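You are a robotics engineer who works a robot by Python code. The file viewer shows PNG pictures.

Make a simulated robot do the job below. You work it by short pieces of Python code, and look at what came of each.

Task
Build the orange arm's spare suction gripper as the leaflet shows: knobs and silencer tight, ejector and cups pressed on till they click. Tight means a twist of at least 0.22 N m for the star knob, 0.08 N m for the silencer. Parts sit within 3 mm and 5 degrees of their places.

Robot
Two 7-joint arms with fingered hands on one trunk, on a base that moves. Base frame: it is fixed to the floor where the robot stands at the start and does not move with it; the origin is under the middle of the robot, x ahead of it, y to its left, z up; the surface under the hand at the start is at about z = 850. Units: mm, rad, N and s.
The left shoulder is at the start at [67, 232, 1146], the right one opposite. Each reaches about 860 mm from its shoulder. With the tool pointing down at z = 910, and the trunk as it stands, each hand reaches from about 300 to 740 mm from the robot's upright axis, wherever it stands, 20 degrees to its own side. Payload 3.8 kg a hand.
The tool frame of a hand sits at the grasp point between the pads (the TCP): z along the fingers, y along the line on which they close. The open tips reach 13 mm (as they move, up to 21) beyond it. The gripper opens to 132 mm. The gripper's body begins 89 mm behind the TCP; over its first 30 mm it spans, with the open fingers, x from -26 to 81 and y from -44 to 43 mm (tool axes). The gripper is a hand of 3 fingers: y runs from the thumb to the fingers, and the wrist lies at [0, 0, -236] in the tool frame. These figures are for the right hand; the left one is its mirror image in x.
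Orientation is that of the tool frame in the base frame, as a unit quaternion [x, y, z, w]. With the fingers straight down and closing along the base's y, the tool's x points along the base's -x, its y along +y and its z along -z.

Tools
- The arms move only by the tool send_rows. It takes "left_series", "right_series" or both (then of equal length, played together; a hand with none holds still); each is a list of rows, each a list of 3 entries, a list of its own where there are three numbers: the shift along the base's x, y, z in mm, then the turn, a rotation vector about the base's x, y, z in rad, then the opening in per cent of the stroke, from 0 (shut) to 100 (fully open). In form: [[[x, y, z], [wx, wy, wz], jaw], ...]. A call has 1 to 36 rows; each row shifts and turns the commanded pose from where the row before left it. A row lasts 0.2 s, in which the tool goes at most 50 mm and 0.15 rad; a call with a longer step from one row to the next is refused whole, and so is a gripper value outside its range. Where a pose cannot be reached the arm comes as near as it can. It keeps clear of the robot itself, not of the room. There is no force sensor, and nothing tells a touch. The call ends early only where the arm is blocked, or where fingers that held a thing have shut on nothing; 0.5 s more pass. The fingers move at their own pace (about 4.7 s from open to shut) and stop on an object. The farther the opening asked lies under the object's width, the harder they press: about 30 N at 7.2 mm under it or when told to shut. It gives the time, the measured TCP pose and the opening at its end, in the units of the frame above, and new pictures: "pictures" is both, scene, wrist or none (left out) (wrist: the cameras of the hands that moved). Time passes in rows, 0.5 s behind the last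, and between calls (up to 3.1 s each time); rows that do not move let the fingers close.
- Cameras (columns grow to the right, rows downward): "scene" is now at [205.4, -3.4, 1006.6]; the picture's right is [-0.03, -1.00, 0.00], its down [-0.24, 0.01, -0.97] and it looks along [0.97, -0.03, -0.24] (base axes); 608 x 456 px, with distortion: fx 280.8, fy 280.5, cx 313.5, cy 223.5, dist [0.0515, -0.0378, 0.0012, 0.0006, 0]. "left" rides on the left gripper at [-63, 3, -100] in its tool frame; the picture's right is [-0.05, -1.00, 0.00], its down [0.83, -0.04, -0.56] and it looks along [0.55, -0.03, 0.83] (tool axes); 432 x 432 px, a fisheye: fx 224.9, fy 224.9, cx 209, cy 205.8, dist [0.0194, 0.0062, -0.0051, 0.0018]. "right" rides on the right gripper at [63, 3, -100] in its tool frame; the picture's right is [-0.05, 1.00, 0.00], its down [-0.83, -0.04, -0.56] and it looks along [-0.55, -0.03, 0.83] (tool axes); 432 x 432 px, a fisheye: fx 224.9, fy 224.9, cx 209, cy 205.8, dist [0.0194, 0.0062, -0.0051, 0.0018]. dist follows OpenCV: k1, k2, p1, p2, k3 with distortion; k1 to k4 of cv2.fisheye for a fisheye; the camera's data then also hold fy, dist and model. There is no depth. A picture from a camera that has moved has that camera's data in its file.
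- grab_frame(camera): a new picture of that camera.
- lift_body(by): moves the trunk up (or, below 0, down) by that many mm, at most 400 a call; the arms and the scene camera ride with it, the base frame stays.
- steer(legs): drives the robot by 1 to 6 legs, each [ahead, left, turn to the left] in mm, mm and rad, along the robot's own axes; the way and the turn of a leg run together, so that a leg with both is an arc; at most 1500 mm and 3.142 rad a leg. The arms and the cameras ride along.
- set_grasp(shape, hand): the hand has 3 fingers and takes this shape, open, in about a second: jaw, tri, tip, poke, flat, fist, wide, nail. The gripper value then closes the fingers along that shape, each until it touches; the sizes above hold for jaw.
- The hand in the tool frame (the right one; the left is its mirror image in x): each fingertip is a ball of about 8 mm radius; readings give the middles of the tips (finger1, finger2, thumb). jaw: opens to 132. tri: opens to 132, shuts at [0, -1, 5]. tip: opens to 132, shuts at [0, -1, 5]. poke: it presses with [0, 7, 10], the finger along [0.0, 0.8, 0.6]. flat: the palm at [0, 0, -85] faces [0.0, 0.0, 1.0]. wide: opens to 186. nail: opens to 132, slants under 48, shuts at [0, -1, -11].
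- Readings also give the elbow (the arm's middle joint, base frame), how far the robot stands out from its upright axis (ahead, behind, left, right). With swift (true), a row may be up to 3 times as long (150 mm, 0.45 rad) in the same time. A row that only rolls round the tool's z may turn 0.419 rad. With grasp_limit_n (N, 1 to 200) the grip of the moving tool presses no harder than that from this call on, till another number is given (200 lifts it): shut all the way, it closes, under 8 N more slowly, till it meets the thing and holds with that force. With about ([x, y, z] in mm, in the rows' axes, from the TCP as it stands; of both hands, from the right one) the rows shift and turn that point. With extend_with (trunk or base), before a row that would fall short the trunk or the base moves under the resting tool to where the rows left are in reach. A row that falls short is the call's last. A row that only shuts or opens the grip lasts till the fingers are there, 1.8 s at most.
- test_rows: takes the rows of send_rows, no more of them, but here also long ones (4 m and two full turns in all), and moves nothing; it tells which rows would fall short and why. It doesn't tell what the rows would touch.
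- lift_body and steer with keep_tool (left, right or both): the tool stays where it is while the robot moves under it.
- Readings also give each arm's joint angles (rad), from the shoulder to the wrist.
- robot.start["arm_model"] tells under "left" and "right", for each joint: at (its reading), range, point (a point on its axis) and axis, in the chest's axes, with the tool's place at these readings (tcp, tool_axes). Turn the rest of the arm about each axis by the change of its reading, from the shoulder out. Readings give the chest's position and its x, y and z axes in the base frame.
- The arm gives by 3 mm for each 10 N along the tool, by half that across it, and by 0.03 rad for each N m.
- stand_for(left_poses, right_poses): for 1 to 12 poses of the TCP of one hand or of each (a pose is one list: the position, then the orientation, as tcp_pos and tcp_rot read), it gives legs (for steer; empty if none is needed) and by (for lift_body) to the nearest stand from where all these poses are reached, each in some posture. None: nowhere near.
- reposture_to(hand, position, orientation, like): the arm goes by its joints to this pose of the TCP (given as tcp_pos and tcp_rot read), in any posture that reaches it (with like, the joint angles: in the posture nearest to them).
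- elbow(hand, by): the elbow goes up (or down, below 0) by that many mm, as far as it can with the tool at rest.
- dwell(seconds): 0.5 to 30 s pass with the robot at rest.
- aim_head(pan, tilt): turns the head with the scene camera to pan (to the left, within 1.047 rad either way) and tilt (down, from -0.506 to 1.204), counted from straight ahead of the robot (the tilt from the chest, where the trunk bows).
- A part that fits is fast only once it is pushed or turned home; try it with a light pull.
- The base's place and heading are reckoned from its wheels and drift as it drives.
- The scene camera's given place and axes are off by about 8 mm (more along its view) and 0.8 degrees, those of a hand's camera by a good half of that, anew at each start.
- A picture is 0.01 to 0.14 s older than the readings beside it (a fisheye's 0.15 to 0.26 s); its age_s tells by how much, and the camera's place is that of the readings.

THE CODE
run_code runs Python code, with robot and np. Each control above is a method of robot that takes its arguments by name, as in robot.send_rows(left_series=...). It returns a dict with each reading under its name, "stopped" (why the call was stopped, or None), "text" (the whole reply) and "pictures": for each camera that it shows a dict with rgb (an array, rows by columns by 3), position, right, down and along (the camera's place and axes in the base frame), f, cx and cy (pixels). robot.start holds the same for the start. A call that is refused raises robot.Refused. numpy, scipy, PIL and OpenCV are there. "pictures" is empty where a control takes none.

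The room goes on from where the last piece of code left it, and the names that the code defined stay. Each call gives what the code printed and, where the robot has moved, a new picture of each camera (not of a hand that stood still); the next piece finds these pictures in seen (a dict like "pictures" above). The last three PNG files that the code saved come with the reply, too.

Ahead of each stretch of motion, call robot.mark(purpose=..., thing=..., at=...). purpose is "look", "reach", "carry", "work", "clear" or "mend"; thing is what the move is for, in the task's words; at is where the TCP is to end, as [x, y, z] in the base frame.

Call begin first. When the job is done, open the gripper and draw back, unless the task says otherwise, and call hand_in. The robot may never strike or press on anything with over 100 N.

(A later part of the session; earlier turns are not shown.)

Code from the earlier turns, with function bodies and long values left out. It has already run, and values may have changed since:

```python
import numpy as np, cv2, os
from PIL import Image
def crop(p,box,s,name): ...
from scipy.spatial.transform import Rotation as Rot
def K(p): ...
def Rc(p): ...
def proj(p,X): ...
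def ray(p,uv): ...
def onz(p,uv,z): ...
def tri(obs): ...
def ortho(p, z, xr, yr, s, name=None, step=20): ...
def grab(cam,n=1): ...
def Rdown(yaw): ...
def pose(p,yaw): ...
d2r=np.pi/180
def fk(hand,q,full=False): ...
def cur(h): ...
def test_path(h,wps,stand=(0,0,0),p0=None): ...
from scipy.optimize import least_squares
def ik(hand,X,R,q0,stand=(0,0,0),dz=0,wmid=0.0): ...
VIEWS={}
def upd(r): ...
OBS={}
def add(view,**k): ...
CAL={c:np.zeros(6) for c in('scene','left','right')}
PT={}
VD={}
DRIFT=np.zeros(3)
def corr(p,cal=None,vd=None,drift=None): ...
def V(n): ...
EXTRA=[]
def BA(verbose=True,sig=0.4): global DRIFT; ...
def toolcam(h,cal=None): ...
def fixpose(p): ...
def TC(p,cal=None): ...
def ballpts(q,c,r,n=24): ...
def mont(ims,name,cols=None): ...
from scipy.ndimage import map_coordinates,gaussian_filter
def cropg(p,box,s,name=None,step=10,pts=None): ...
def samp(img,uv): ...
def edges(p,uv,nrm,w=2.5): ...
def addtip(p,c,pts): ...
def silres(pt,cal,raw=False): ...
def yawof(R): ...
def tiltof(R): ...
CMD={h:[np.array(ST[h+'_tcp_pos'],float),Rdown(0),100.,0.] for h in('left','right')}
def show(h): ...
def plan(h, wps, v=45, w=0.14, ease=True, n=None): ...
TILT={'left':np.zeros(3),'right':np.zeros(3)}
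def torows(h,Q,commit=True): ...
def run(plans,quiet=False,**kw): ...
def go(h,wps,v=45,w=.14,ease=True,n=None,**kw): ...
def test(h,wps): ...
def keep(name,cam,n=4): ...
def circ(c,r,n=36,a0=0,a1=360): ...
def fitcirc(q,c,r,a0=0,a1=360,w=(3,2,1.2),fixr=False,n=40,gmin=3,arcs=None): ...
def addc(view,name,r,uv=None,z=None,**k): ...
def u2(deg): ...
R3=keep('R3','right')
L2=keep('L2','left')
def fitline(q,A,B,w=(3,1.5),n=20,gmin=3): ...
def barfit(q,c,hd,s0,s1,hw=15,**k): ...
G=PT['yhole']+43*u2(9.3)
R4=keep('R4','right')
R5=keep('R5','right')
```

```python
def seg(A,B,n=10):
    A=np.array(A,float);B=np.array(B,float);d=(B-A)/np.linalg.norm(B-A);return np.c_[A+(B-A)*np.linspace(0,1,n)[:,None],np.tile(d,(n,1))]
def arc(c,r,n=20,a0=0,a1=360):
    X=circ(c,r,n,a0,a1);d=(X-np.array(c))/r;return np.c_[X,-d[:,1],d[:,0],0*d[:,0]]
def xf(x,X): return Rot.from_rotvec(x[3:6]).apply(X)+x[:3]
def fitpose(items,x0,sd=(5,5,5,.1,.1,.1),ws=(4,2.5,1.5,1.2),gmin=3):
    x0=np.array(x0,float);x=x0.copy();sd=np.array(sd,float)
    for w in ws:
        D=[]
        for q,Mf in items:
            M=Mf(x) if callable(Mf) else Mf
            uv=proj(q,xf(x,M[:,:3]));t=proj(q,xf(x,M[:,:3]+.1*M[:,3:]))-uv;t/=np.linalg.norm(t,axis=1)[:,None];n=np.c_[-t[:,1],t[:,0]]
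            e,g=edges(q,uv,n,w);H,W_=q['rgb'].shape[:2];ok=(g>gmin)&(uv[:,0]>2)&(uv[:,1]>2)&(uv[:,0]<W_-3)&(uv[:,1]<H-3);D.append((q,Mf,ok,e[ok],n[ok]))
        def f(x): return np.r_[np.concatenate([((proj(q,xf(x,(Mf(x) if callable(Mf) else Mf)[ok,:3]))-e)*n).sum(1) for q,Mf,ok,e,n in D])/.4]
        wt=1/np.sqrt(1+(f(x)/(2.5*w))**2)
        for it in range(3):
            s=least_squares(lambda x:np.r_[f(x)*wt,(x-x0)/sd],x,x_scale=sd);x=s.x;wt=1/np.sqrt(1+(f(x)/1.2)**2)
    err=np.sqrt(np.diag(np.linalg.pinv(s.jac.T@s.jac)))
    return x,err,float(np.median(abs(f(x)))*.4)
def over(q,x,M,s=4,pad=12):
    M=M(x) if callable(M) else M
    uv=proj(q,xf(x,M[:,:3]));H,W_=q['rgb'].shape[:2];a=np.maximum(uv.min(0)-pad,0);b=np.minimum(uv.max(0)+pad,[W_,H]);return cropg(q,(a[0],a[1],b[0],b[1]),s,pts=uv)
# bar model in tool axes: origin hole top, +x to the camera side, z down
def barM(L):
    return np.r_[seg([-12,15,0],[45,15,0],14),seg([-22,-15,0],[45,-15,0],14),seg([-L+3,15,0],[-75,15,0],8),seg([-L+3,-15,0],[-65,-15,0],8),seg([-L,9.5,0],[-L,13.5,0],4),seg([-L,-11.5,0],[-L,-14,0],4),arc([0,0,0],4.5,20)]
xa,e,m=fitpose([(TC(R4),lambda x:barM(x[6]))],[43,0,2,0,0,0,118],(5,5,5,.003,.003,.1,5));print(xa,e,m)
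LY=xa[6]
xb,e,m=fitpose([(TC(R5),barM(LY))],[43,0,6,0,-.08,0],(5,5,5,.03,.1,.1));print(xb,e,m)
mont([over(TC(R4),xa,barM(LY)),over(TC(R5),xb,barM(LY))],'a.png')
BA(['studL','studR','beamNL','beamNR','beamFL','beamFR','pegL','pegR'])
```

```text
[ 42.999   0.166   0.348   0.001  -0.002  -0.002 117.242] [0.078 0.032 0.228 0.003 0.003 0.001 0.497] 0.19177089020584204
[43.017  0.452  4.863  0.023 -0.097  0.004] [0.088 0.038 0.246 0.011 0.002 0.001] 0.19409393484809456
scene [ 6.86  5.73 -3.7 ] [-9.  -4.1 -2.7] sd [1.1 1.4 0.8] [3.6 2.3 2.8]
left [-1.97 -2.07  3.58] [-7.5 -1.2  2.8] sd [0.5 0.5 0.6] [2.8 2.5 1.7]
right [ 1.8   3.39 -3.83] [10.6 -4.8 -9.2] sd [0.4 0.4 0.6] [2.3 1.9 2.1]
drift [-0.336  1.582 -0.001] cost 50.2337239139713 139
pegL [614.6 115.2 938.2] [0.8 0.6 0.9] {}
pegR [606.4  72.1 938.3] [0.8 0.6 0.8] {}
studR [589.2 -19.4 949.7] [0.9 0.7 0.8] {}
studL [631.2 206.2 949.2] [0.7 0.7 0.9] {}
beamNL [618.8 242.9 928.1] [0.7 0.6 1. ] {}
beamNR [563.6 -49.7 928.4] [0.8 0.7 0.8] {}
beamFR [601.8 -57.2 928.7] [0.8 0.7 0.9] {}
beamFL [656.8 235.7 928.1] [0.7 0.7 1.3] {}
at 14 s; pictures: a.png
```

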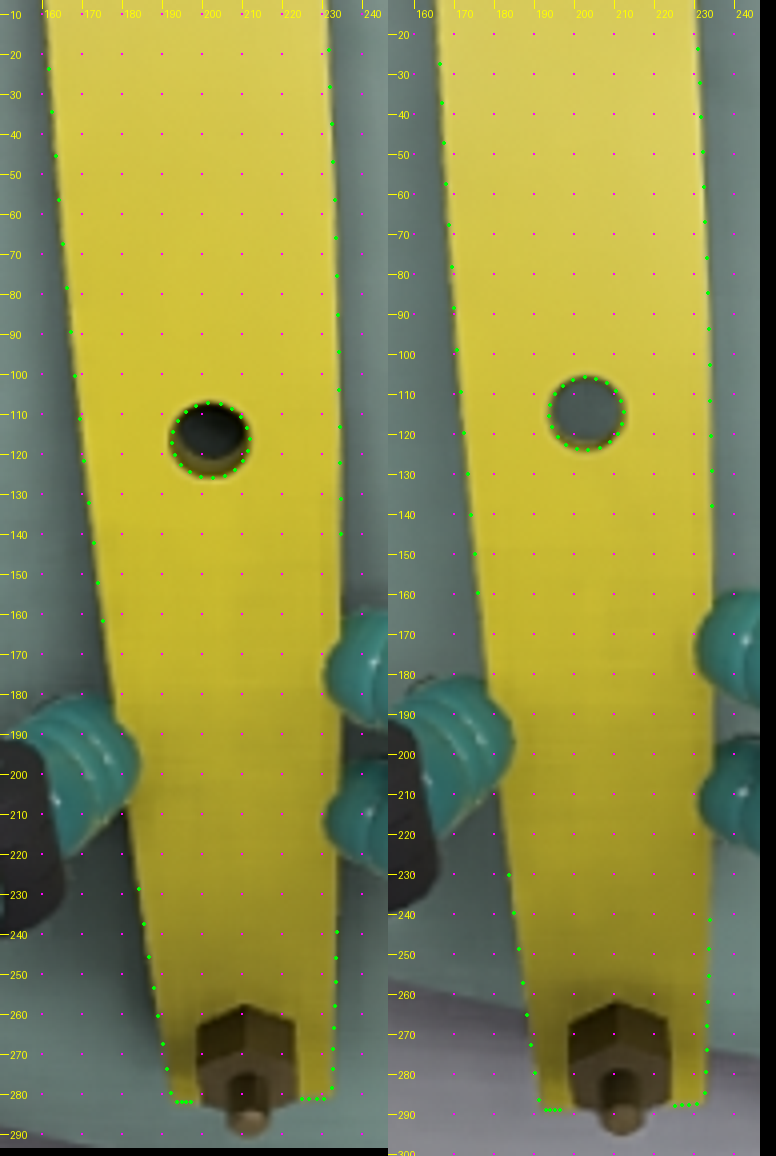

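```python
print('leaflet foot',onz(V('L1'),[(80,20),(311,55)],850))
def smooth(h,wps,r=40,k=6):
    # round the corners of a polyline with quadratic blends; yaw and jaw spread over the way
    pts=[CMD[h][0]]+[np.array(w,float) for w in wps];out=[]
    for i in range(1,len(pts)-1):
        a,b,c=pts[i-1:i+2];ra=min(r,np.linalg.norm(a-b)*.5);rc=min(r,np.linalg.norm(c-b)*.5)
        A=b+(a-b)/np.linalg.norm(a-b)*ra;C=b+(c-b)/np.linalg.norm(c-b)*rc
        out+=[(1-t)**2*A+2*t*(1-t)*b+t*t*C for t in np.linspace(0,1,k)]
    return np.array([pts[0]]+out+[pts[-1]])
def flow(h,wps,yaw=None,jaw=None,r=40,f=(0,1),fj=(0,1)):
    P_=smooth(h,wps,r);S=np.r_[0,np.cumsum(np.linalg.norm(np.diff(P_,axis=0),axis=1))];S/=S[-1]
    s=np.unique(np.r_[S,np.linspace(0,1,21),f,fj]);P_=np.stack([np.interp(s,S,P_[:,i]) for i in range(3)],1)
    y0=CMD[h][3]/d2r;j0=CMD[h][2];yaw=y0 if yaw is None else yaw;jaw=j0 if jaw is None else jaw
    return [(P_[i],np.interp(s[i],f,[y0,yaw]),np.interp(s[i],fj,[j0,jaw])) for i in range(1,len(s))]
BH=np.arctan2(*(PT['studL']-PT['studR'])[1::-1])/d2r-90;print(BH);BH=-10.65
TILT['right']=0.097*u2(BH+90)
Rt=Rot.from_rotvec(TILT['right'])*Rdown(BH*d2r)
T=np.r_[PT['studL'][:2],950+12+18]-Rt.apply(xb[:3]);print(T)
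robot.mark(purpose='carry',thing='yellow bar',at=[T[0],T[1],942])
go('right',flow('right',[[790,-300,995],[700,0,998],T],yaw=BH,r=80),v=35)
R6=keep('R6','right');S3=keep('S3','scene');L3=keep('L3','left')
```

```text
leaflet foot [[844.203 429.519 850.   ]
 [783.712  13.469 850.   ]]
-10.534829913719122
[673.61  197.715 980.674]
right t 18.8 stop None pos [673.1 196.7 981.4] cmd [673.6 197.7 980.7] dp [-0.5 -1.   0.7] drot(mrad) [ 3.1  1.2 -0.8] yaw -10.7 w 25.9
   tips [[12.3, 20.5, 5.6], [-11.8, 21.7, 5.1], [0.6, -19.8, 3.4]] q [2.321, 0.222, -1.651, 0.937, 2.175, -1.484, -0.262] base [188.4, 50.8, -0.003] chest [216.4, 52.0, 1121.9]
at 19 s; pictures: scene, right
```

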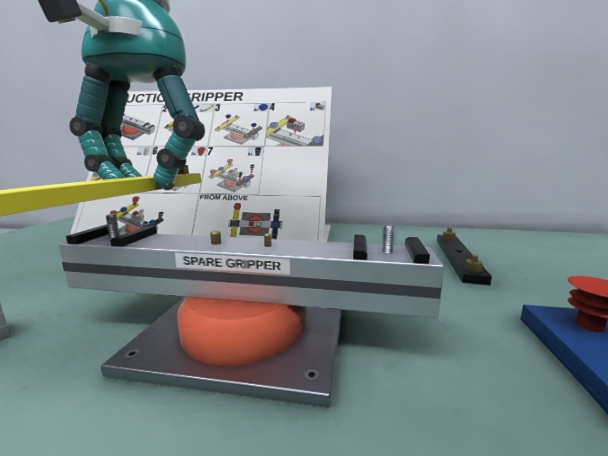

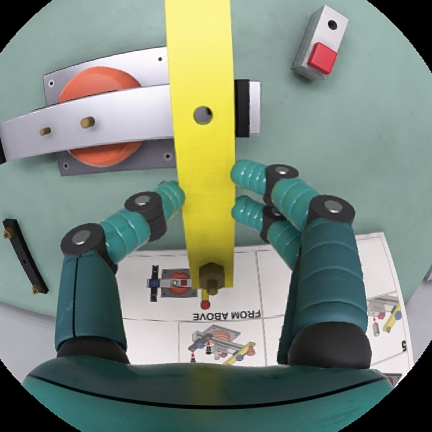

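```python
xb,e,m=fitpose([(TC(R6),barM(LY))],xb,(5,5,5,.03,.1,.1));print(xb,e,m)
q=V('R6');names=['pegL','pegR','studL','beamNL','beamFL','plateNL','plateFL','plateNR','plateFR','ejhole']
pts=np.r_[proj(q,[PT[n] for n in names]),proj(q,circ(PT['studL'],4,16))]
cropg(q,(20,40,180,185),7,'a.png',pts=pts);cropg(q,(165,65,275,150),10,'b.png',pts=pts)
Image.fromarray(R6['rgb']).crop((110,240,310,370)).rotate(180).resize((1200,780),Image.BICUBIC).save('c.png')
```

```text
[43.045  0.295  4.149  0.026 -0.087  0.002] [0.087 0.038 0.258 0.011 0.002 0.001] 0.20004487424064618
at 19 s; pictures: a.png, b.png, c.png
```

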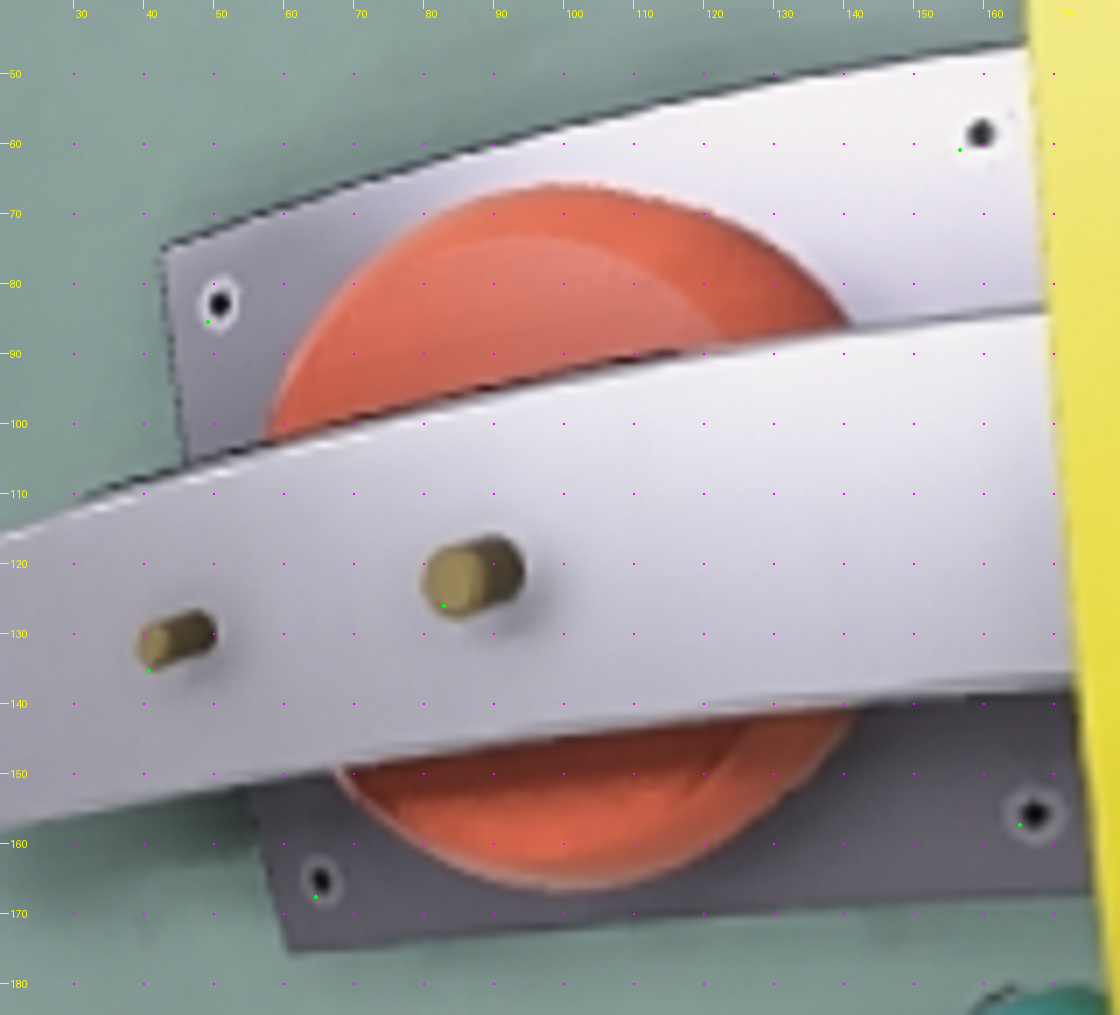

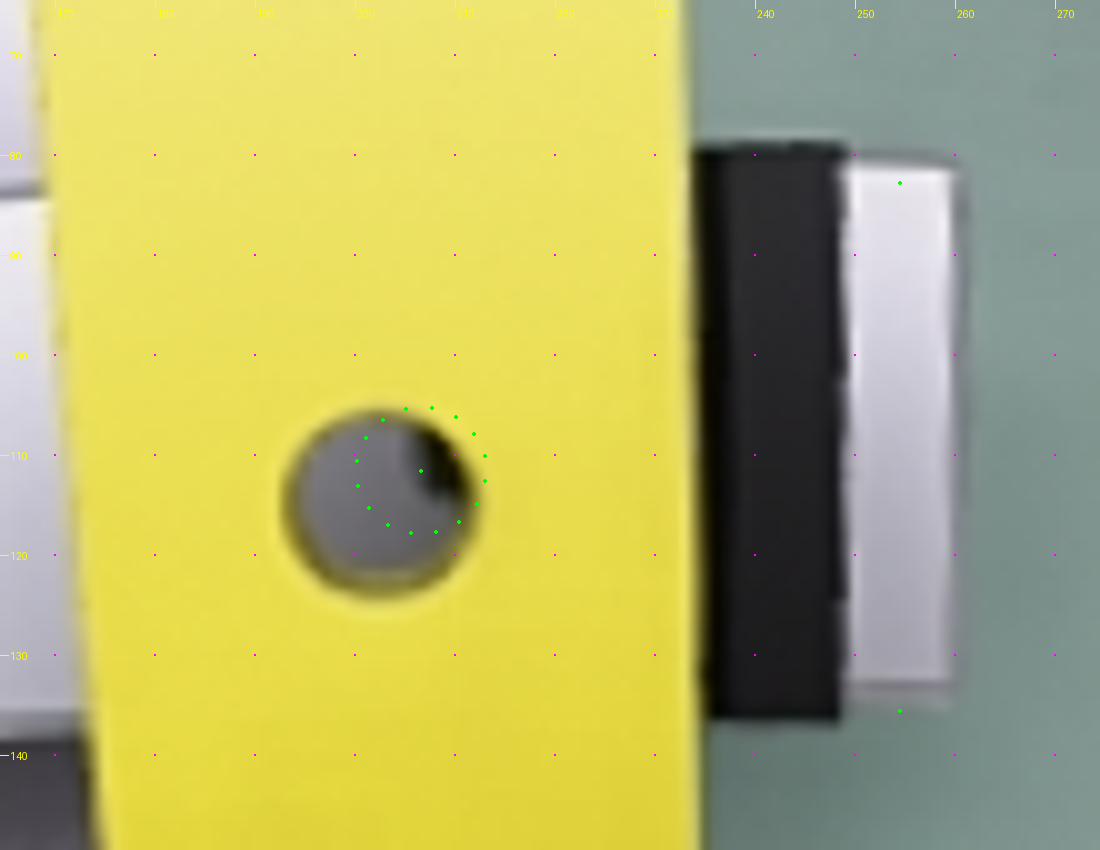

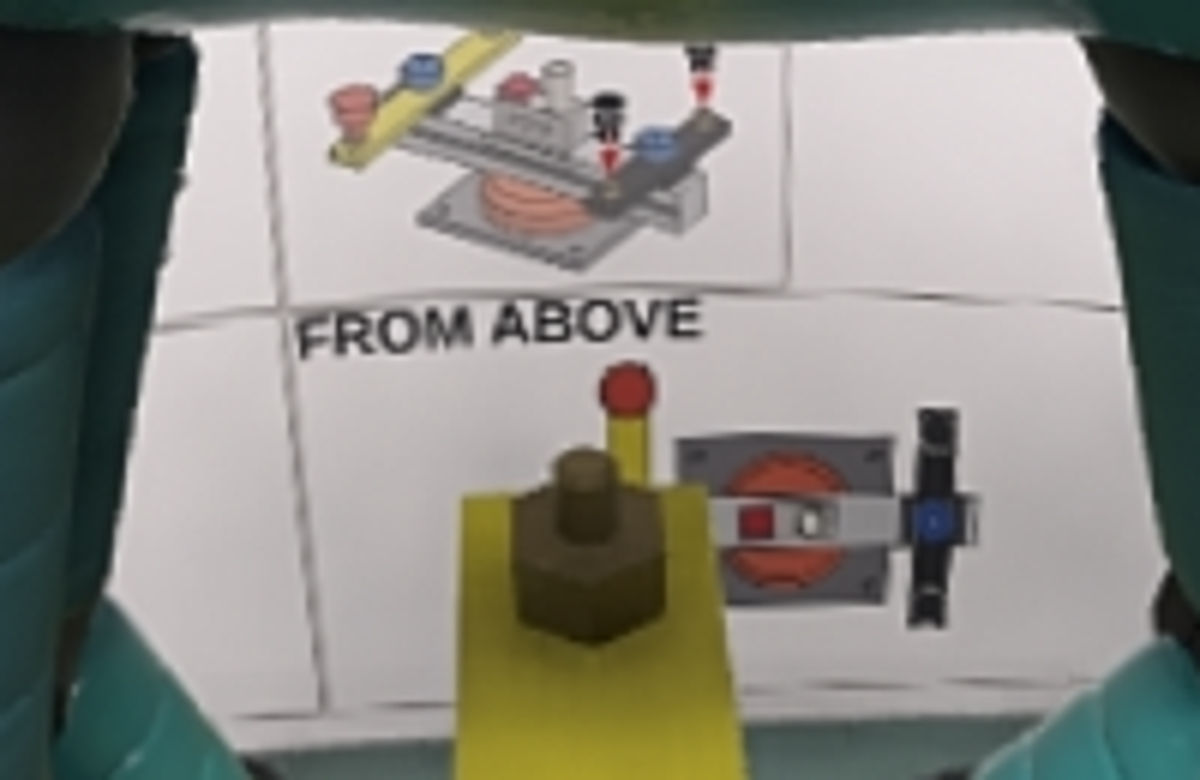

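```python
add('R6',plateNL=(159.6,58.5),plateNR=(50.8,82.8),plateFL=(167.2,155.8),plateFR=(65.3,165.2),pegL=(84.2,122.5),pegR=(41.3,132))
addc('R6','ejhole',4.6,(332,24))
import inspect
BM={'plateNL':(-51,66,0),'plateNR':(-51,-66,0),'plateFL':(51,66,0),'plateFR':(51,-66,0),'pegL':(0,22,1),'pegR':(0,-22,1),'studL':(0,115,2),'studR':(0,-115,2)}
def beampose(pt):
    A=np.array([BM[n][:2] for n in BM],float);B=np.array([pt[n][:2] for n in BM]);c=B.mean(0);B=B-c
    th=np.arctan2((A[:,0]*B[:,1]-A[:,1]*B[:,0]).sum(),(A*B).sum());return c,th,B-A@np.array([[np.cos(th),np.sin(th)],[-np.sin(th),np.cos(th)]])
def beamres(pt,cal):
    c,th,r=beampose(pt);z=np.array([pt[n][2] for n in BM]);g=np.array([BM[n][2] for n in BM])
    return np.r_[r.ravel()/.2,[(z[i]-z[g==g[i]].mean())/.1 for i in range(len(z))]]
EXTRA.append(beamres)
for k in [k for k in OBS if k[1].startswith('beam')]: del OBS[k]
def BA(verbose=True,sig=0.35):
    global DRIFT
    cnt={}
    for v,n in OBS: cnt.setdefault(n,[]).append(v)
    pn=[n for n in cnt if len(cnt[n])>1];vs=sorted({v for v,n in OBS if n in pn})
    X0=[PT[n] if n in PT else tri([(V(v),OBS[(v,n)]) for v in cnt[n]])[0] for n in pn]
    x0=np.r_[CAL['scene'],CAL['left'],CAL['right'],DRIFT,np.concatenate([VD.get(v,np.zeros(6)) for v in vs]),np.ravel(X0)]
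    byv={v:[n for n in pn if (v,n) in OBS] for v in vs}
    def un(x):
        return dict(scene=x[:6],left=x[6:12],right=x[12:18]),x[18:21],dict(zip(vs,x[21:21+6*len(vs)].reshape(-1,6))),dict(zip(pn,x[21+6*len(vs):].reshape(-1,3)))
    cache={}
    def f(x):
        cal,dr,vd,pt=un(x);r=[]
        for v in vs:
            Xs=np.array([pt[n] for n in byv[v]]);c=cal[VIEWS[v]['cam']];key=(v,c.tobytes(),vd[v].tobytes(),dr.tobytes(),Xs.tobytes())
            if key not in cache:
                q=corr(VIEWS[v],c,vd[v],dr if v in('S0','R0','L0') else None)
                cache[key]=np.r_[(proj(q,Xs)-[OBS[(v,n)] for n in byv[v]]).ravel()/sig,vd[v]/([.8]*3+[.0025]*3 if VIEWS[v]['cam']!='scene' else [1.]*3+[.0025]*3)]
            r.append(cache[key])
        r+=[cal['scene']/([5,5,8]+[.009]*3),cal['left']/([3,3,4]+[.005]*3),cal['right']/([3,3,4]+[.005]*3),dr/[3,3,.005]]
        for e in EXTRA: r.append(np.atleast_1d(e(pt,cal)))
        return np.concatenate(r)
    s=least_squares(f,x0,loss='soft_l1',f_scale=2,x_scale='jac',max_nfev=12,ftol=1e-4)
    cal,DRIFT,vd,pt=un(s.x);CAL.update(cal);VD.update(vd);PT.update(pt)
    sd=np.sqrt(np.diag(np.linalg.pinv(s.jac.T@s.jac)));c2,d2,v2,p2=un(sd)
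    if verbose:
        for c in cal: print(c,cal[c][:3].round(2),(cal[c][3:]*1000).round(1),'sd',c2[c][:3].round(1),(c2[c][3:]*1000).round(1))
        print('drift',DRIFT,'cost',s.cost,len(s.fun)-len(s.x))
        for n in pn:
            e={v:np.linalg.norm(proj(V(v),pt[n])[0]-OBS[(v,n)]) for v in cnt[n]}
            if verbose is True or n in verbose or max(e.values())>1:
                print(n,pt[n].round(1),p2[n].round(1),{v:round(float(a),1) for v,a in e.items() if a>.7})
del OBS[('R1','bnip_near')],OBS[('R1','bnip_far')]
BA();print(beampose(PT));print({v:np.r_[d[:3],d[3:]*1000].round(1) for v,d in VD.items()})
xb,e,m=fitpose([(TC(R6),barM(LY))],xb,(5,5,5,.03,.1,.1));print(xb,e,m)
def toolpose(v):
    p=VIEWS[v];d=VD.get(v,np.zeros(6));return p['tcp']+d[:3],Rot.from_rotvec(d[3:])*Rot.from_quat(p['rot'])
tp,tR=toolpose('R6');H=tp+tR.apply(xf(xb,np.array([[0,0,0],[0,0,12],[100,0,0],[0,100,0.]])));print(H,PT['studL'])
print('bar heading',np.arctan2(*(H[0]-H[2])[1::-1])/d2r)
```

```text
R6 ejhole [567.5 341.1 882.8] r 5.17 res 0.1 40 [332.1  24.6]
scene [ 6.3   6.24 -3.72] [-5.6 -4.7 -0.8] sd [1.1 1.5 1. ] [3.6 2.5 2.2]
left [-1.53 -1.7   3.64] [-4.8 -4.3  3.4] sd [0.5 0.4 0.5] [2.7 2.6 1.9]
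right [ 1.51  3.08 -3.64] [ 7.7 -3.1 -9.3] sd [0.4 0.4 0.6] [2.4 2.1 1.9]
drift [-0.983  2.031 -0.002] cost 39.55222135734475 155
knob1 [ 511.6 -219.6  887.6] [0.8 0.7 1. ] {}
knob2 [ 508.5 -308.4  887.7] [0.9 0.7 1.1] {}
red1 [ 587.5 -187.4  900. ] [0.8 0.6 1. ] {}
red2 [ 565.3 -306.2  899.3] [0.9 0.7 1.1] {}
blk1 [ 576.8 -246.7  899.7] [0.8 0.7 1. ] {}
blk2 [ 554.  -365.4  899.3] [0.9 0.8 1.2] {}
yhole [ 782.7 -358.3  861.4] [0.8 0.6 1.3] {}
ynip_far [ 880.8 -340.5  880. ] [4.5 3.1 1.8] {}
ynip_near [ 681.9 -372.6  879.6] [1.2 0.9 1.3] {}
trayNL [ 505.3 -136.   864.7] [0.8 0.7 1. ] {}
pegL [614.2 116.  938.9] [0.6 0.6 0.8] {}
pegR [606.   72.8 938.9] [0.6 0.6 0.8] {}
studR [588.6 -18.6 950. ] [0.7 0.6 0.8] {}
studL [631.5 207.4 950. ] [0.7 0.6 0.8] {}
ejhole [568.8 336.8 883.8] [0.8 0.7 1. ] {}
plateNL [572.3 168.8 860. ] [0.7 0.7 0.8] {}
plateNR [547.6  39.1 860. ] [0.7 0.7 0.8] {}
plateFR [647.8  20.1 860. ] [0.7 0.6 0.8] {}
sil [ 493.4 -353.8  902.4] [1.  0.9 2. ] {}
bhole [ 778.  -182.7  862. ] [0.8 0.7 1. ] {}
trayNR [ 459.3 -382.6  863.9] [1.  1.1 2.4] {}
trayFR [ 576.8 -405.3  864.1] [1.2 1.1 2.5] {}
trayFL [ 623.  -158.6  864.8] [0.8 0.7 0.9] {}
plateFL [672.5 149.7 860. ] [0.7 0.6 0.8] {}
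bnip_far [ 844.4 -200.2  880.1] [4.7 2.2 1.7] {}
bnip_near [ 710.2 -163.5  881.2] [2.5 1.4 1.3] {}
(array([610.057,  94.417]), np.float64(-0.18778355702656516), array([[-0.022,  0.061],
       [-0.082,  0.023],
       [ 0.016, -0.077],
       [-0.008,  0.011],
       [ 0.022, -0.032],
       [ 0.071,  0.035],
       [-0.05 , -0.014],
       [ 0.054, -0.007]]))
{'L0': array([ 0.3,  0.2,  0.3,  0.3, -0.4,  0.2]), 'L1': array([-1.3,  0. ,  0.5,  0.8,  1.2, -0.8]), 'R0': array([-0.1,  0. ,  0.1,  0.8,  1.5, -0.4]), 'R1': array([-1.2,  0.2, -0.4,  0.8,  1.6, -1.8]), 'S0': array([-0.3, -0.2, -0.3,  0.6,  0.2, -0.3]), 'S1': array([ 0.2, -0. ,  0.1, -0.6,  0.2,  0.7]), 'R2': array([-0.1, -0.5, -0.4, -1.4, -0.1, -0.3]), 'L2': array([0.3, 0.5, 0.1, 0.2, 0.1, 1.5]), 'R3': array([ 1. ,  1. ,  0.6,  1.2, -0.1, -0.8]), 'R6': array([ 0.8, -1.7, -0.6, -3.1, -0.1,  4.2])}
[42.884  0.177  4.391  0.026 -0.089  0.001] [0.088 0.038 0.258 0.011 0.002 0.001] 0.19766863801208057
[[631.588 203.028 980.635]
 [631.43  202.736 968.64 ]
 [533.247 221.144 981.496]
 [649.677 301.343 978.01 ]] [631.475 207.381 950.036]
bar heading -10.437799789030295
at 19 s; pictures: none, as the robot has not moved
```

```python
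BH=beampose(PT)[1]/d2r
def rel(h,d,dyaw=0,jaw=None,**k): return go(h,[(CMD[h][0]+np.array(d,float),CMD[h][3]/d2r+dyaw,jaw)],**k)
TILT['right']=0.089*u2(BH+90)
rel('right',[0,4.3,-15.2],dyaw=-0.3,v=10)
R7=keep('R7','right')
def blob(p,uv,r=3.0,dark=True):
    uv=np.array(uv,float);g=p['rgb'].astype(float)@[.299,.587,.114]
    L=gaussian_filter(g,r*.45)-gaussian_filter(g,r*.9);L=L if dark else -L
    u,v=np.round(uv).astype(int);w=5;s=L[v-w:v+w+1,u-w:u+w+1];j,i=np.unravel_index(s.argmin(),s.shape);u+=i-w;v+=j-w
    du=(L[v,u-1]-L[v,u+1])/(2*(L[v,u-1]-2*L[v,u]+L[v,u+1]));dv=(L[v-1,u]-L[v+1,u])/(2*(L[v-1,u]-2*L[v,u]+L[v+1,u]))
    return np.array([u+du,v+dv])
def locate(v,sd=(1.2,.003),pr=True):
    ns=[n for (vv,n) in OBS if vv==v and n in PT]
    s=least_squares(lambda d:np.r_[(proj(corr(VIEWS[v],vd=d),[PT[n] for n in ns])-[OBS[(v,n)] for n in ns]).ravel()/.35,d/([sd[0]]*3+[sd[1]]*3)],np.zeros(6),loss='soft_l1',f_scale=2,x_scale='jac')
    VD[v]=s.x
    if pr: print(v,'vd',s.x[:3].round(2),(s.x[3:]*1000).round(1),dict(zip(ns,(np.linalg.norm(s.fun[:-6].reshape(-1,2),axis=1)*.35).round(1).tolist())))
def plates(v,ns=('plateNL','plateNR','plateFL','plateFR')):
    q=V(v)
    for n in ns: OBS[(v,n)]=blob(q,proj(q,PT[n])[0])
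    locate(v)
plates('R7');addc('R7','pegL',4,w=(1.5,1),fixr=True);addc('R7','pegR',3,w=(1.5,1),fixr=True);addc('R7','ejhole',5);locate('R7')
xb,e,m=fitpose([(TC(R7),barM(LY))],xb,(5,5,5,.03,.1,.1),ws=(1.5,1.2));print(xb,e,m)
tp,tR=toolpose('R7');H=tp+tR.apply(xf(xb,np.array([[0,0,0],[0,0,12],[100,0,0],[0,100,0.]])));print(H,PT['studL'])
print('bar heading',np.arctan2(*(H[0]-H[2])[1::-1])/d2r,BH)
q=V('R7');cropg(q,(165,65,275,150),10,'b.png',pts=proj(q,circ(PT['studL'],4,16)))
```

```text
right t 20.0 stop None pos [674.8 204.1 965. ] cmd [673.6 202.  965.5] dp [ 1.2  2.1 -0.5] drot(mrad) [4.3 3.  4.6] yaw -11.0 w 25.9
   tips [[12.3, 20.5, 5.6], [-11.8, 21.7, 5.1], [0.6, -19.8, 3.4]] q [2.309, 0.194, -1.688, 0.918, 2.187, -1.45, -0.271] base [188.4, 50.8, -0.003] chest [214.5, 52.8, 1123.3]
R7 vd [-0.4   0.38 -0.63] [ 0.9 -0.1 -1.7] {'plateNL': 0.1, 'plateNR': 0.2, 'plateFL': 0.0, 'plateFR': 0.0}
R7 pegL [614.1 115.9 938.9] r 4 res 0.07 38 [ 61.  131.2]
R7 pegR [605.9  72.9 938.9] r 3 res 0.12 39 [ 19.9 141.2]
R7 ejhole [567.9 337.2 883.8] r 5.1 res 0.09 40 [330.4  17.3]
R7 vd [-0.1   0.3  -0.93] [-0.4  0.4 -3.5] {'plateNL': 0.2, 'plateNR': 0.2, 'plateFL': 0.2, 'plateFR': 0.1, 'pegL': 0.1, 'pegR': 0.2, 'ejhole': 0.3}
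[42.851  0.071  4.454  0.021 -0.092 -0.   ] [0.08  0.036 0.244 0.01  0.002 0.001] 0.18496432501330404
[[632.409 212.61  963.616]
 [632.359 212.405 951.618]
 [534.191 231.403 963.701]
 [651.197 310.814 961.855]] [631.475 207.381 950.036]
bar heading -10.831733889139926 -10.759205279576397
at 20 s; pictures: scene, right, b.png
```

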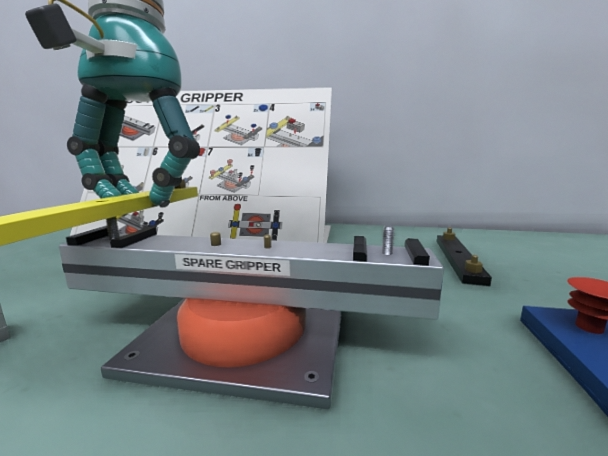

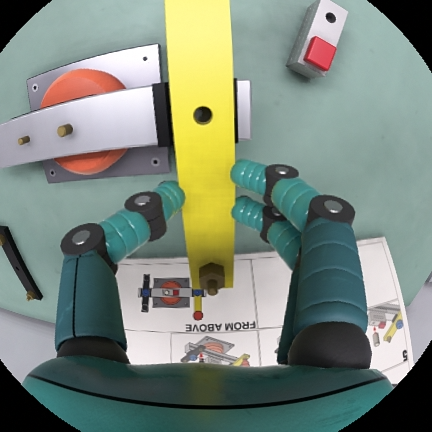

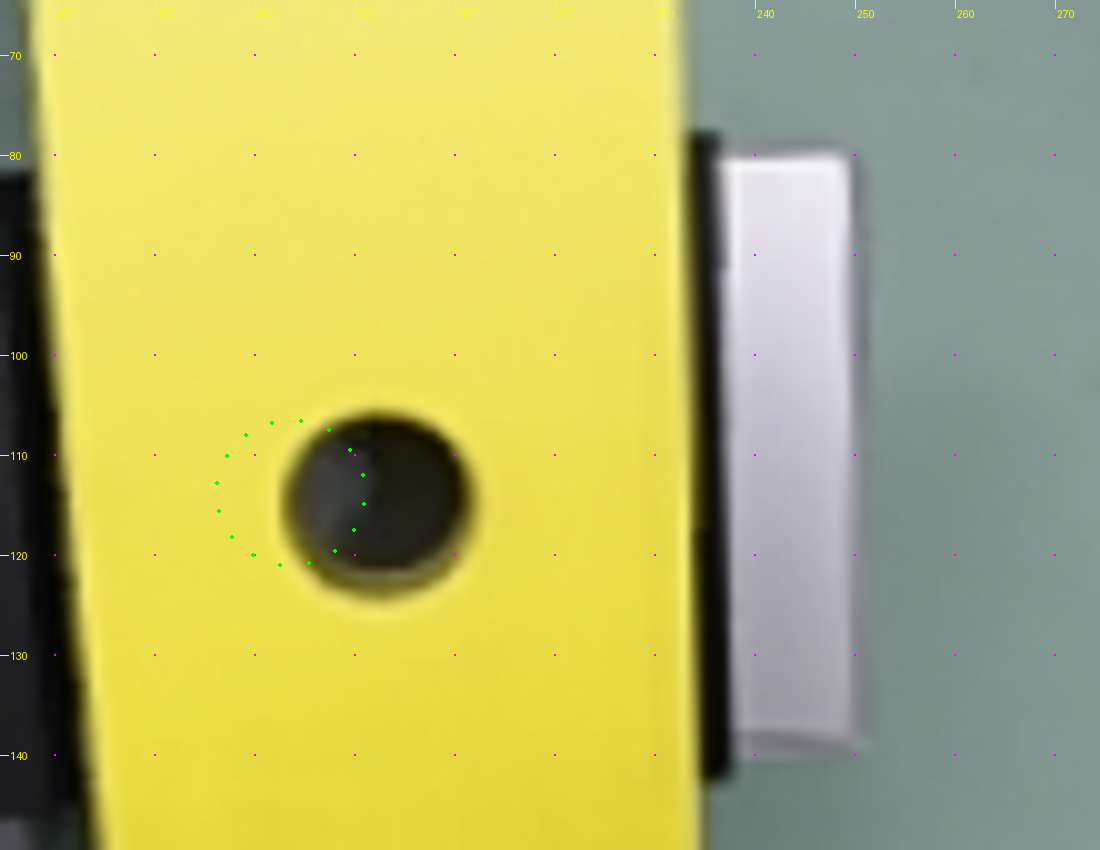

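```python
R8=keep('R8','right')
print(R7['given'][0],R8['given'][0],seen['right']['position'],R8['position'])
for p in(R7,R8,seen['right']): print([blob(p,OBS[('R7',n)]).round(1) for n in('plateNL','plateNR','plateFL','plateFR')])
print(robot.test_rows(right_series=[[[0,0,0],[0,0,0],0]])['text'])
for n,p in VIEWS.items():
    if 'given' in p: print(n,p['given'][0]-p['position'],1000*Rot.from_matrix(p['given'][1].T@Rc(p)).as_rotvec())
```

```text
[ 622.9  214.6 1072.8] [ 622.9  214.6 1072.8] [ 622.9  214.6 1072.8] [ 622.802  216.91  1070.414]
[array([144.6,  58.3]), array([34.5, 87.2]), array([155. , 161.5]), array([ 51.9, 172.3])]
[array([144.6,  58.3]), array([34.5, 87.2]), array([155. , 161.5]), array([ 51.9, 172.3])]
[array([144.6,  58.3]), array([34.5, 87.2]), array([155. , 161.5]), array([ 51.9, 172.3])]
every row is in reach
right fingertips at the last pose, as now bent (base frame): [[665.0, 225.0, 961.0], [689.0, 221.0, 959.0], [669.0, 183.0, 962.0]]
R0 [0.893 0.174 0.633] [ 1.931 -0.196  1.825]
L0 [ 0.507  0.074 -1.326] [-1.867  2.502 -0.873]
R1 [-1.514  0.048 -1.   ] [-0.865  1.272 -1.872]
L1 [0.194 0.226 0.   ] [-1.046 -1.028 -0.039]
R2 [ 1.002 -0.438  3.208] [-0.431  1.004 -1.611]
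R3 [ 0.946 -0.572  1.757] [-0.819 -3.126 -1.029]
L2 [ 0.453 -0.648 -0.017] [-0.071  4.889 -0.736]
R4 [-1.353 -0.978  0.874] [-0.76  -2.332 -0.537]
R5 [-0.654 -2.147  0.926] [-2.677 -1.542 -0.063]
R6 [-0.244 -0.257  0.466] [-1.551 -0.585 -0.963]
L3 [ 0.46  -0.59   0.004] [-0.077  3.589 -0.16 ]
R7 [ 0.098 -2.31   2.386] [-2.582  0.215 -2.353]
R8 [ 0.098 -2.31   2.386] [-2.582  0.215 -2.353]
at 20 s; pictures: scene
```

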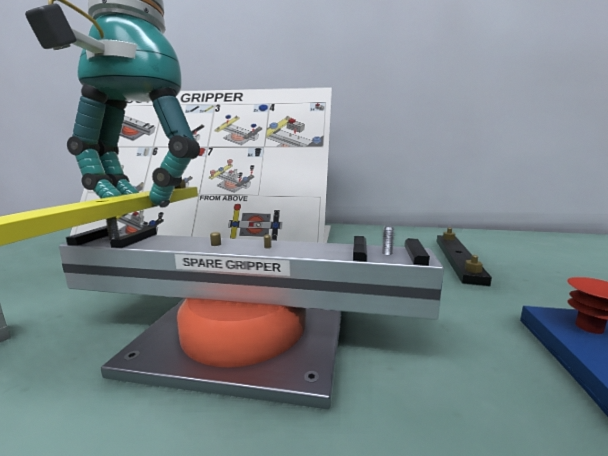

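```python
upd(robot.dwell(seconds=1.0));show('right')
R8=keep('R8','right');print(R8['given'][0],R8['position'])
plates('R8');addc('R8','pegL',4,w=(1.5,1),fixr=True);addc('R8','pegR',3,w=(1.5,1),fixr=True);addc('R8','ejhole',5);locate('R8')
xb,e,m=fitpose([(TC(R8),barM(LY))],xb,(5,5,5,.03,.1,.1),ws=(1.5,1.2));print(xb,e,m)
tp,tR=toolpose('R8');H=tp+tR.apply(xf(xb,np.array([[0,0,0],[0,0,12],[100,0,0],[0,100,0.]])));print(H,PT['studL'])
print('bar heading',np.arctan2(*(H[0]-H[2])[1::-1])/d2r,BH)
q=V('R8');cropg(q,(165,65,275,150),10,'b.png',pts=proj(q,circ(PT['studL'],4,16)))
```

```text
right t 21.0 stop None pos [674.9 204.  965.3] cmd [673.6 202.  965.5] dp [ 1.3  2.  -0.2] drot(mrad) [6.3 2.8 4.5] yaw -11.0 w 25.9
   tips [[12.3, 20.5, 5.6], [-11.8, 21.7, 5.1], [0.6, -19.8, 3.4]] q [2.309, 0.194, -1.688, 0.92, 2.187, -1.45, -0.271] base [188.4, 50.8, -0.003] chest [214.5, 52.8, 1123.3]
[ 622.9  214.5 1073.1] [ 622.884  216.605 1070.729]
R8 vd [-0.43  0.43 -0.46] [ 0.4  0.1 -1.3] {'plateNL': 0.1, 'plateNR': 0.2, 'plateFL': 0.1, 'plateFR': 0.1}
R8 pegL [614.2 115.7 938.9] r 4 res 0.07 38 [ 61.1 131.1]
R8 pegR [606.   72.7 938.9] r 3 res 0.17 39 [ 20.  141.2]
R8 ejhole [567.8 337.4 883.8] r 5.08 res 0.09 40 [330.2  17.4]
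R8 vd [-0.23  0.4  -0.95] [-1.5  0.1 -3. ] {'plateNL': 0.1, 'plateNR': 0.2, 'plateFL': 0.1, 'plateFR': 0.2, 'pegL': 0.2, 'pegR': 0.1, 'ejhole': 0.3}
[42.89   0.07   4.176  0.025 -0.088  0.   ] [0.08  0.037 0.242 0.011 0.002 0.001] 0.19172985755376623
[[632.364 212.591 964.158]
 [632.262 212.356 952.16 ]
 [534.137 231.333 964.625]
 [651.092 310.8   962.074]] [631.475 207.381 950.036]
bar heading -10.802378306234388 -10.759205279576397
at 21 s; pictures: scene, b.png
```

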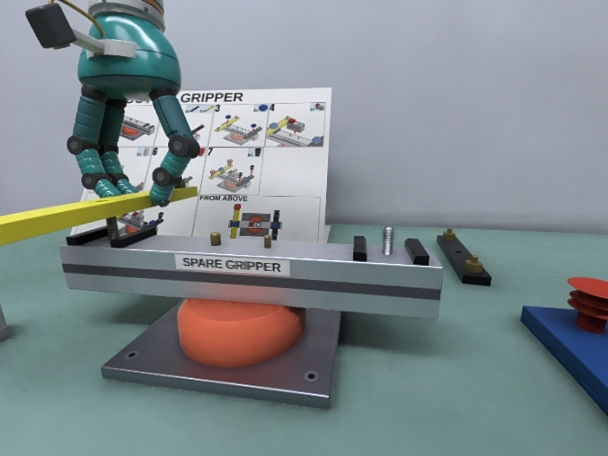

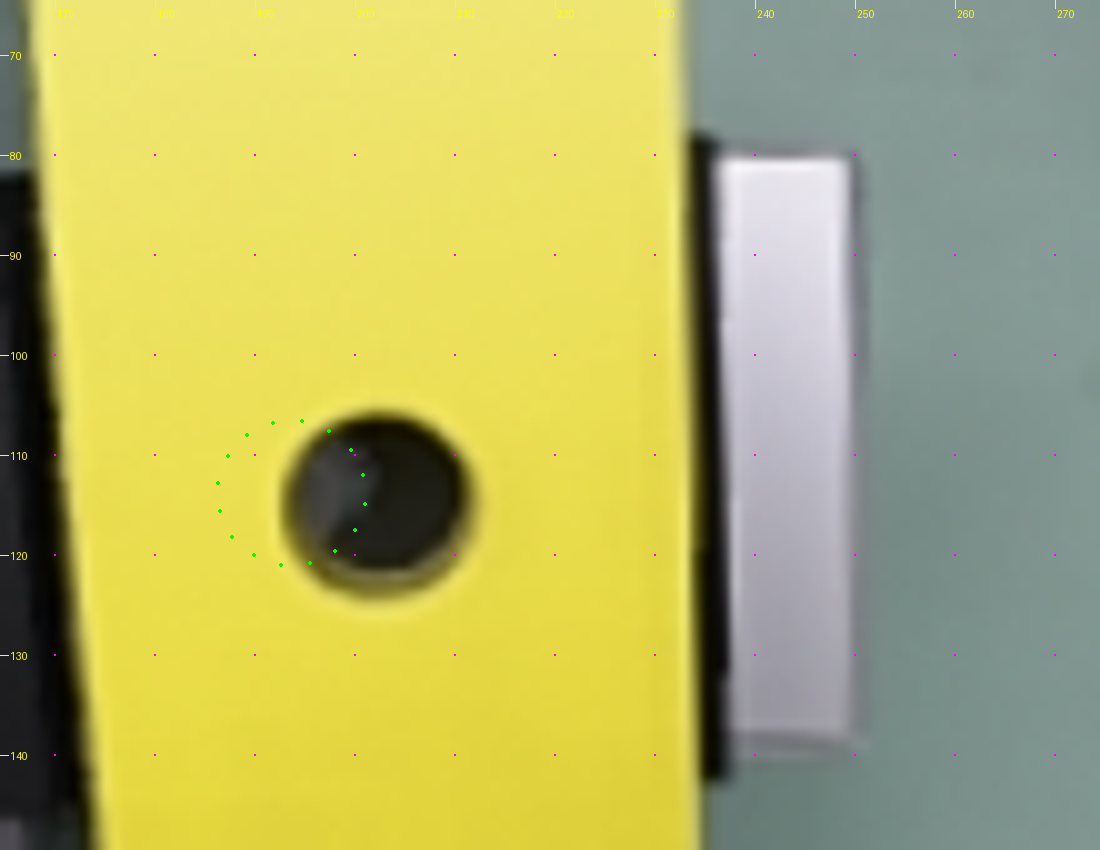

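```python
def settle(t=.5): upd(robot.dwell(seconds=t))
def look(name,cam='right',t=.5):
    if t: settle(t)
    return keep(name,cam)
d=PT['studL']-H[1];d[2]=0;print(d)
rel('right',d,v=10)
R9=look('R9');show('right')
def beamloc(v,pl=('plateNL','plateNR','plateFL','plateFR'),pegs=('pegL','pegR'),ej=False):
    plates(v,pl)
    for n in pegs: addc(v,n,4 if n=='pegL' else 3,w=(1.5,1),fixr=True)
    if ej: addc(v,'ejhole',5)
    locate(v)
def barnow(v,L,stud):
    global xb,H
    xb,e,m=fitpose([(TC(VIEWS[v]),barM(L))],xb,(5,5,5,.03,.1,.1),ws=(2.5,1.5,1.2));print(xb,m)
    tp,tR=toolpose(v);H=tp+tR.apply(xf(xb,np.array([[0,0,0],[0,0,12],[100,0,0],[0,100,0.]])));print('tcp',tp,'\n',H,PT[stud],'need',PT[stud]-H[1])
    print('bar heading',np.arctan2(*(H[0]-H[2])[1::-1])/d2r,BH)
    q=V(v);cropg(q,(135,65,275,150),8,'b.png',pts=proj(q,circ(PT[stud],4,16)))
beamloc('R9',ej=True);barnow('R9',LY,'studL')
```

```text
[-0.786 -4.975  0.   ]
right t 21.6 stop None pos [673.3 196.7 964.7] cmd [672.8 197.  965.5] dp [ 0.5 -0.3 -0.8] drot(mrad) [6.3 2.8 4.5] yaw -11.0 w 25.9
   tips [[12.3, 20.5, 5.6], [-11.8, 21.7, 5.1], [0.6, -19.8, 3.4]] q [2.307, 0.218, -1.688, 0.958, 2.182, -1.438, -0.26] base [188.4, 50.8, -0.003] chest [214.6, 52.7, 1123.3]
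right t 22.1 stop None pos [673.2 196.7 964.6] cmd [672.8 197.  965.5] dp [ 0.4 -0.3 -0.9] drot(mrad) [6.3 2.8 4.5] yaw -11.0 w 25.9
   tips [[12.3, 20.5, 5.6], [-11.8, 21.7, 5.1], [0.6, -19.8, 3.4]] q [2.307, 0.216, -1.688, 0.956, 2.182, -1.44, -0.26] base [188.4, 50.8, -0.003] chest [214.5, 52.8, 1123.3]
R9 vd [ 0.46  2.22 -0.79] [ 0.8 -0.5 -1.7] {'plateNL': 0.3, 'plateNR': 0.2, 'plateFL': 0.1, 'plateFR': 0.0}
R9 pegL [614.1 115.6 938.9] r 4 res 0.08 38 [ 66.3 129.7]
R9 pegR [606.   72.9 938.9] r 3 res 0.22 37 [ 23.7 140. ]
R9 ejhole [567.9 337.4 883.8] r 5.13 res 0.1 40 [336.1  18.2]
R9 vd [ 0.66  2.22 -1.22] [-1.2 -0.3 -3.2] {'plateNL': 0.0, 'plateNR': 0.2, 'plateFL': 0.2, 'plateFR': 0.1, 'pegL': 0.2, 'pegR': 0.2, 'ejhole': 0.3}
[42.875  0.079  4.268  0.025 -0.089  0.   ] 0.1977073775374305
tcp [673.864 198.919 963.377] 
 [[631.567 207.128 963.081]
 [631.478 206.888 951.084]
 [533.345 225.898 963.434]
 [650.326 305.33  960.978]] [631.475 207.381 950.036] need [-0.003  0.493 -1.049]
bar heading -10.818654998978483 -10.759205279576397
at 22 s; pictures: scene, right, b.png
```

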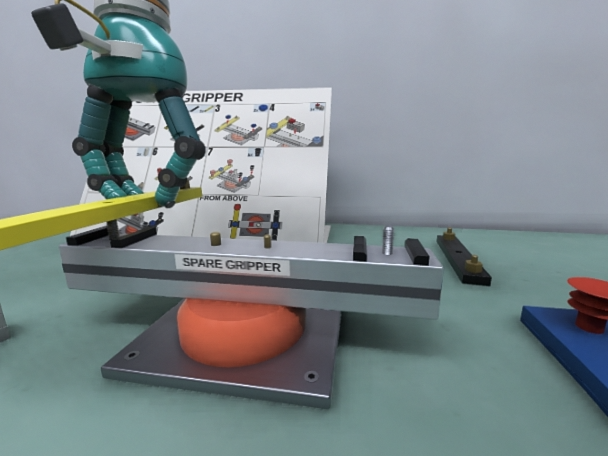

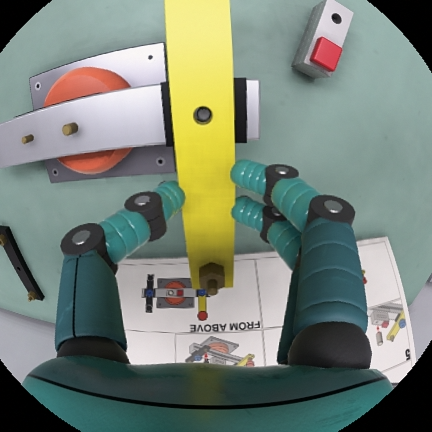

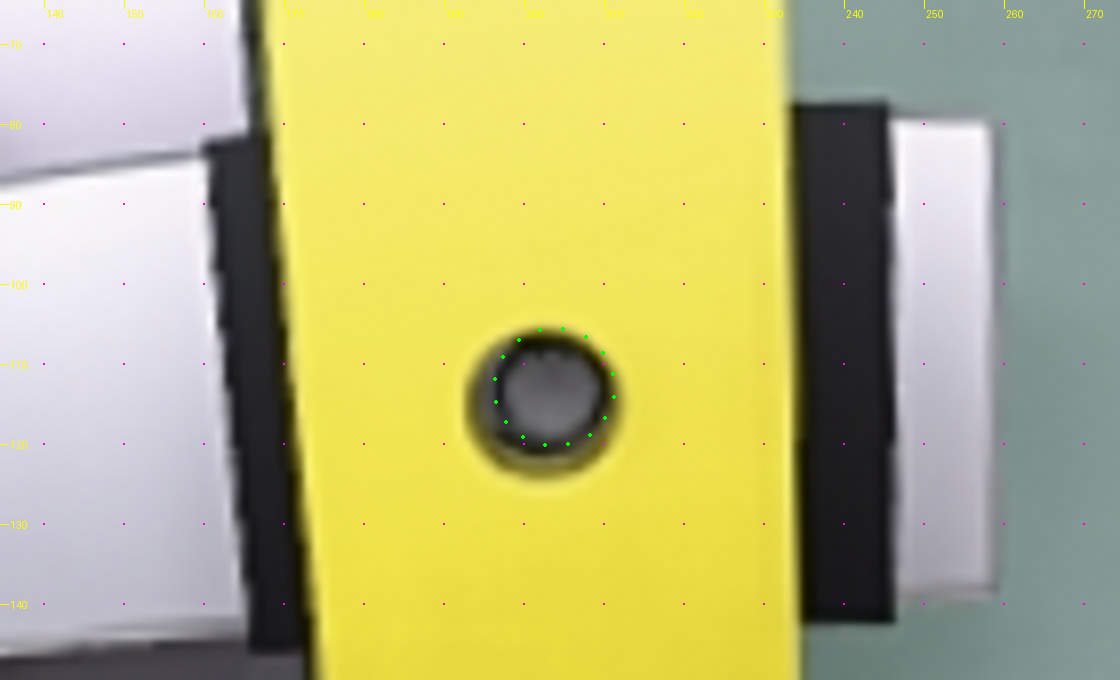

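```python
c=CMD['right'][0]
go('right',[(c+[0,.4,-1],None,None),(c+[0,.4,-22.8],None,None)],v=4)
R10=look('R10');S4=keep('S4','scene')
beamloc('R10',pl=('plateNL','plateNR','plateFL','plateFR'),pegs=('pegL',));barnow('R10',LY,'studL')
cropg(S4,(0,160,220,300),5,'a.png')
```

```text
right t 24.0 stop None pos [673.2 199.1 943.2] cmd [672.8 197.4 942.7] dp [0.4 1.7 0.5] drot(mrad) [ 1.9  1.3 -1.5] yaw -11.0 w 25.3
   tips [[10.8, 20.0, 4.6], [-12.5, 19.9, 5.7], [0.0, -19.8, 4.0]] q [2.276, 0.206, -1.696, 0.969, 2.155, -1.405, -0.243] base [188.4, 50.8, -0.003] chest [214.4, 52.7, 1123.3]
R10 vd [ 0.23  1.17 -1.02] [ 1.2 -0.6 -2.3] {'plateNL': 0.2, 'plateNR': 0.1, 'plateFL': 0.1, 'plateFR': 0.1}
R10 pegL [614.1 116.1 938.9] r 4 res 0.07 37 [ 46.2 138.3]
R10 vd [ 0.29  1.15 -0.99] [ 1.4 -0.2 -2.4] {'plateNL': 0.2, 'plateNR': 0.1, 'plateFL': 0.1, 'plateFR': 0.1, 'pegL': 0.1}
[43.003 -0.676  3.254  0.004 -0.064 -0.008] 0.1881094519611991
tcp [673.59  200.248 942.21 ] 
 [[631.156 207.94  942.861]
 [630.836 207.986 930.866]
 [532.94  226.555 945.551]
 [649.774 306.191 942.743]] [631.475 207.381 950.036] need [ 0.639 -0.605 19.17 ]
bar heading -10.731899860122404 -10.759205279576397
at 25 s; pictures: scene, right, b.png, a.png
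```

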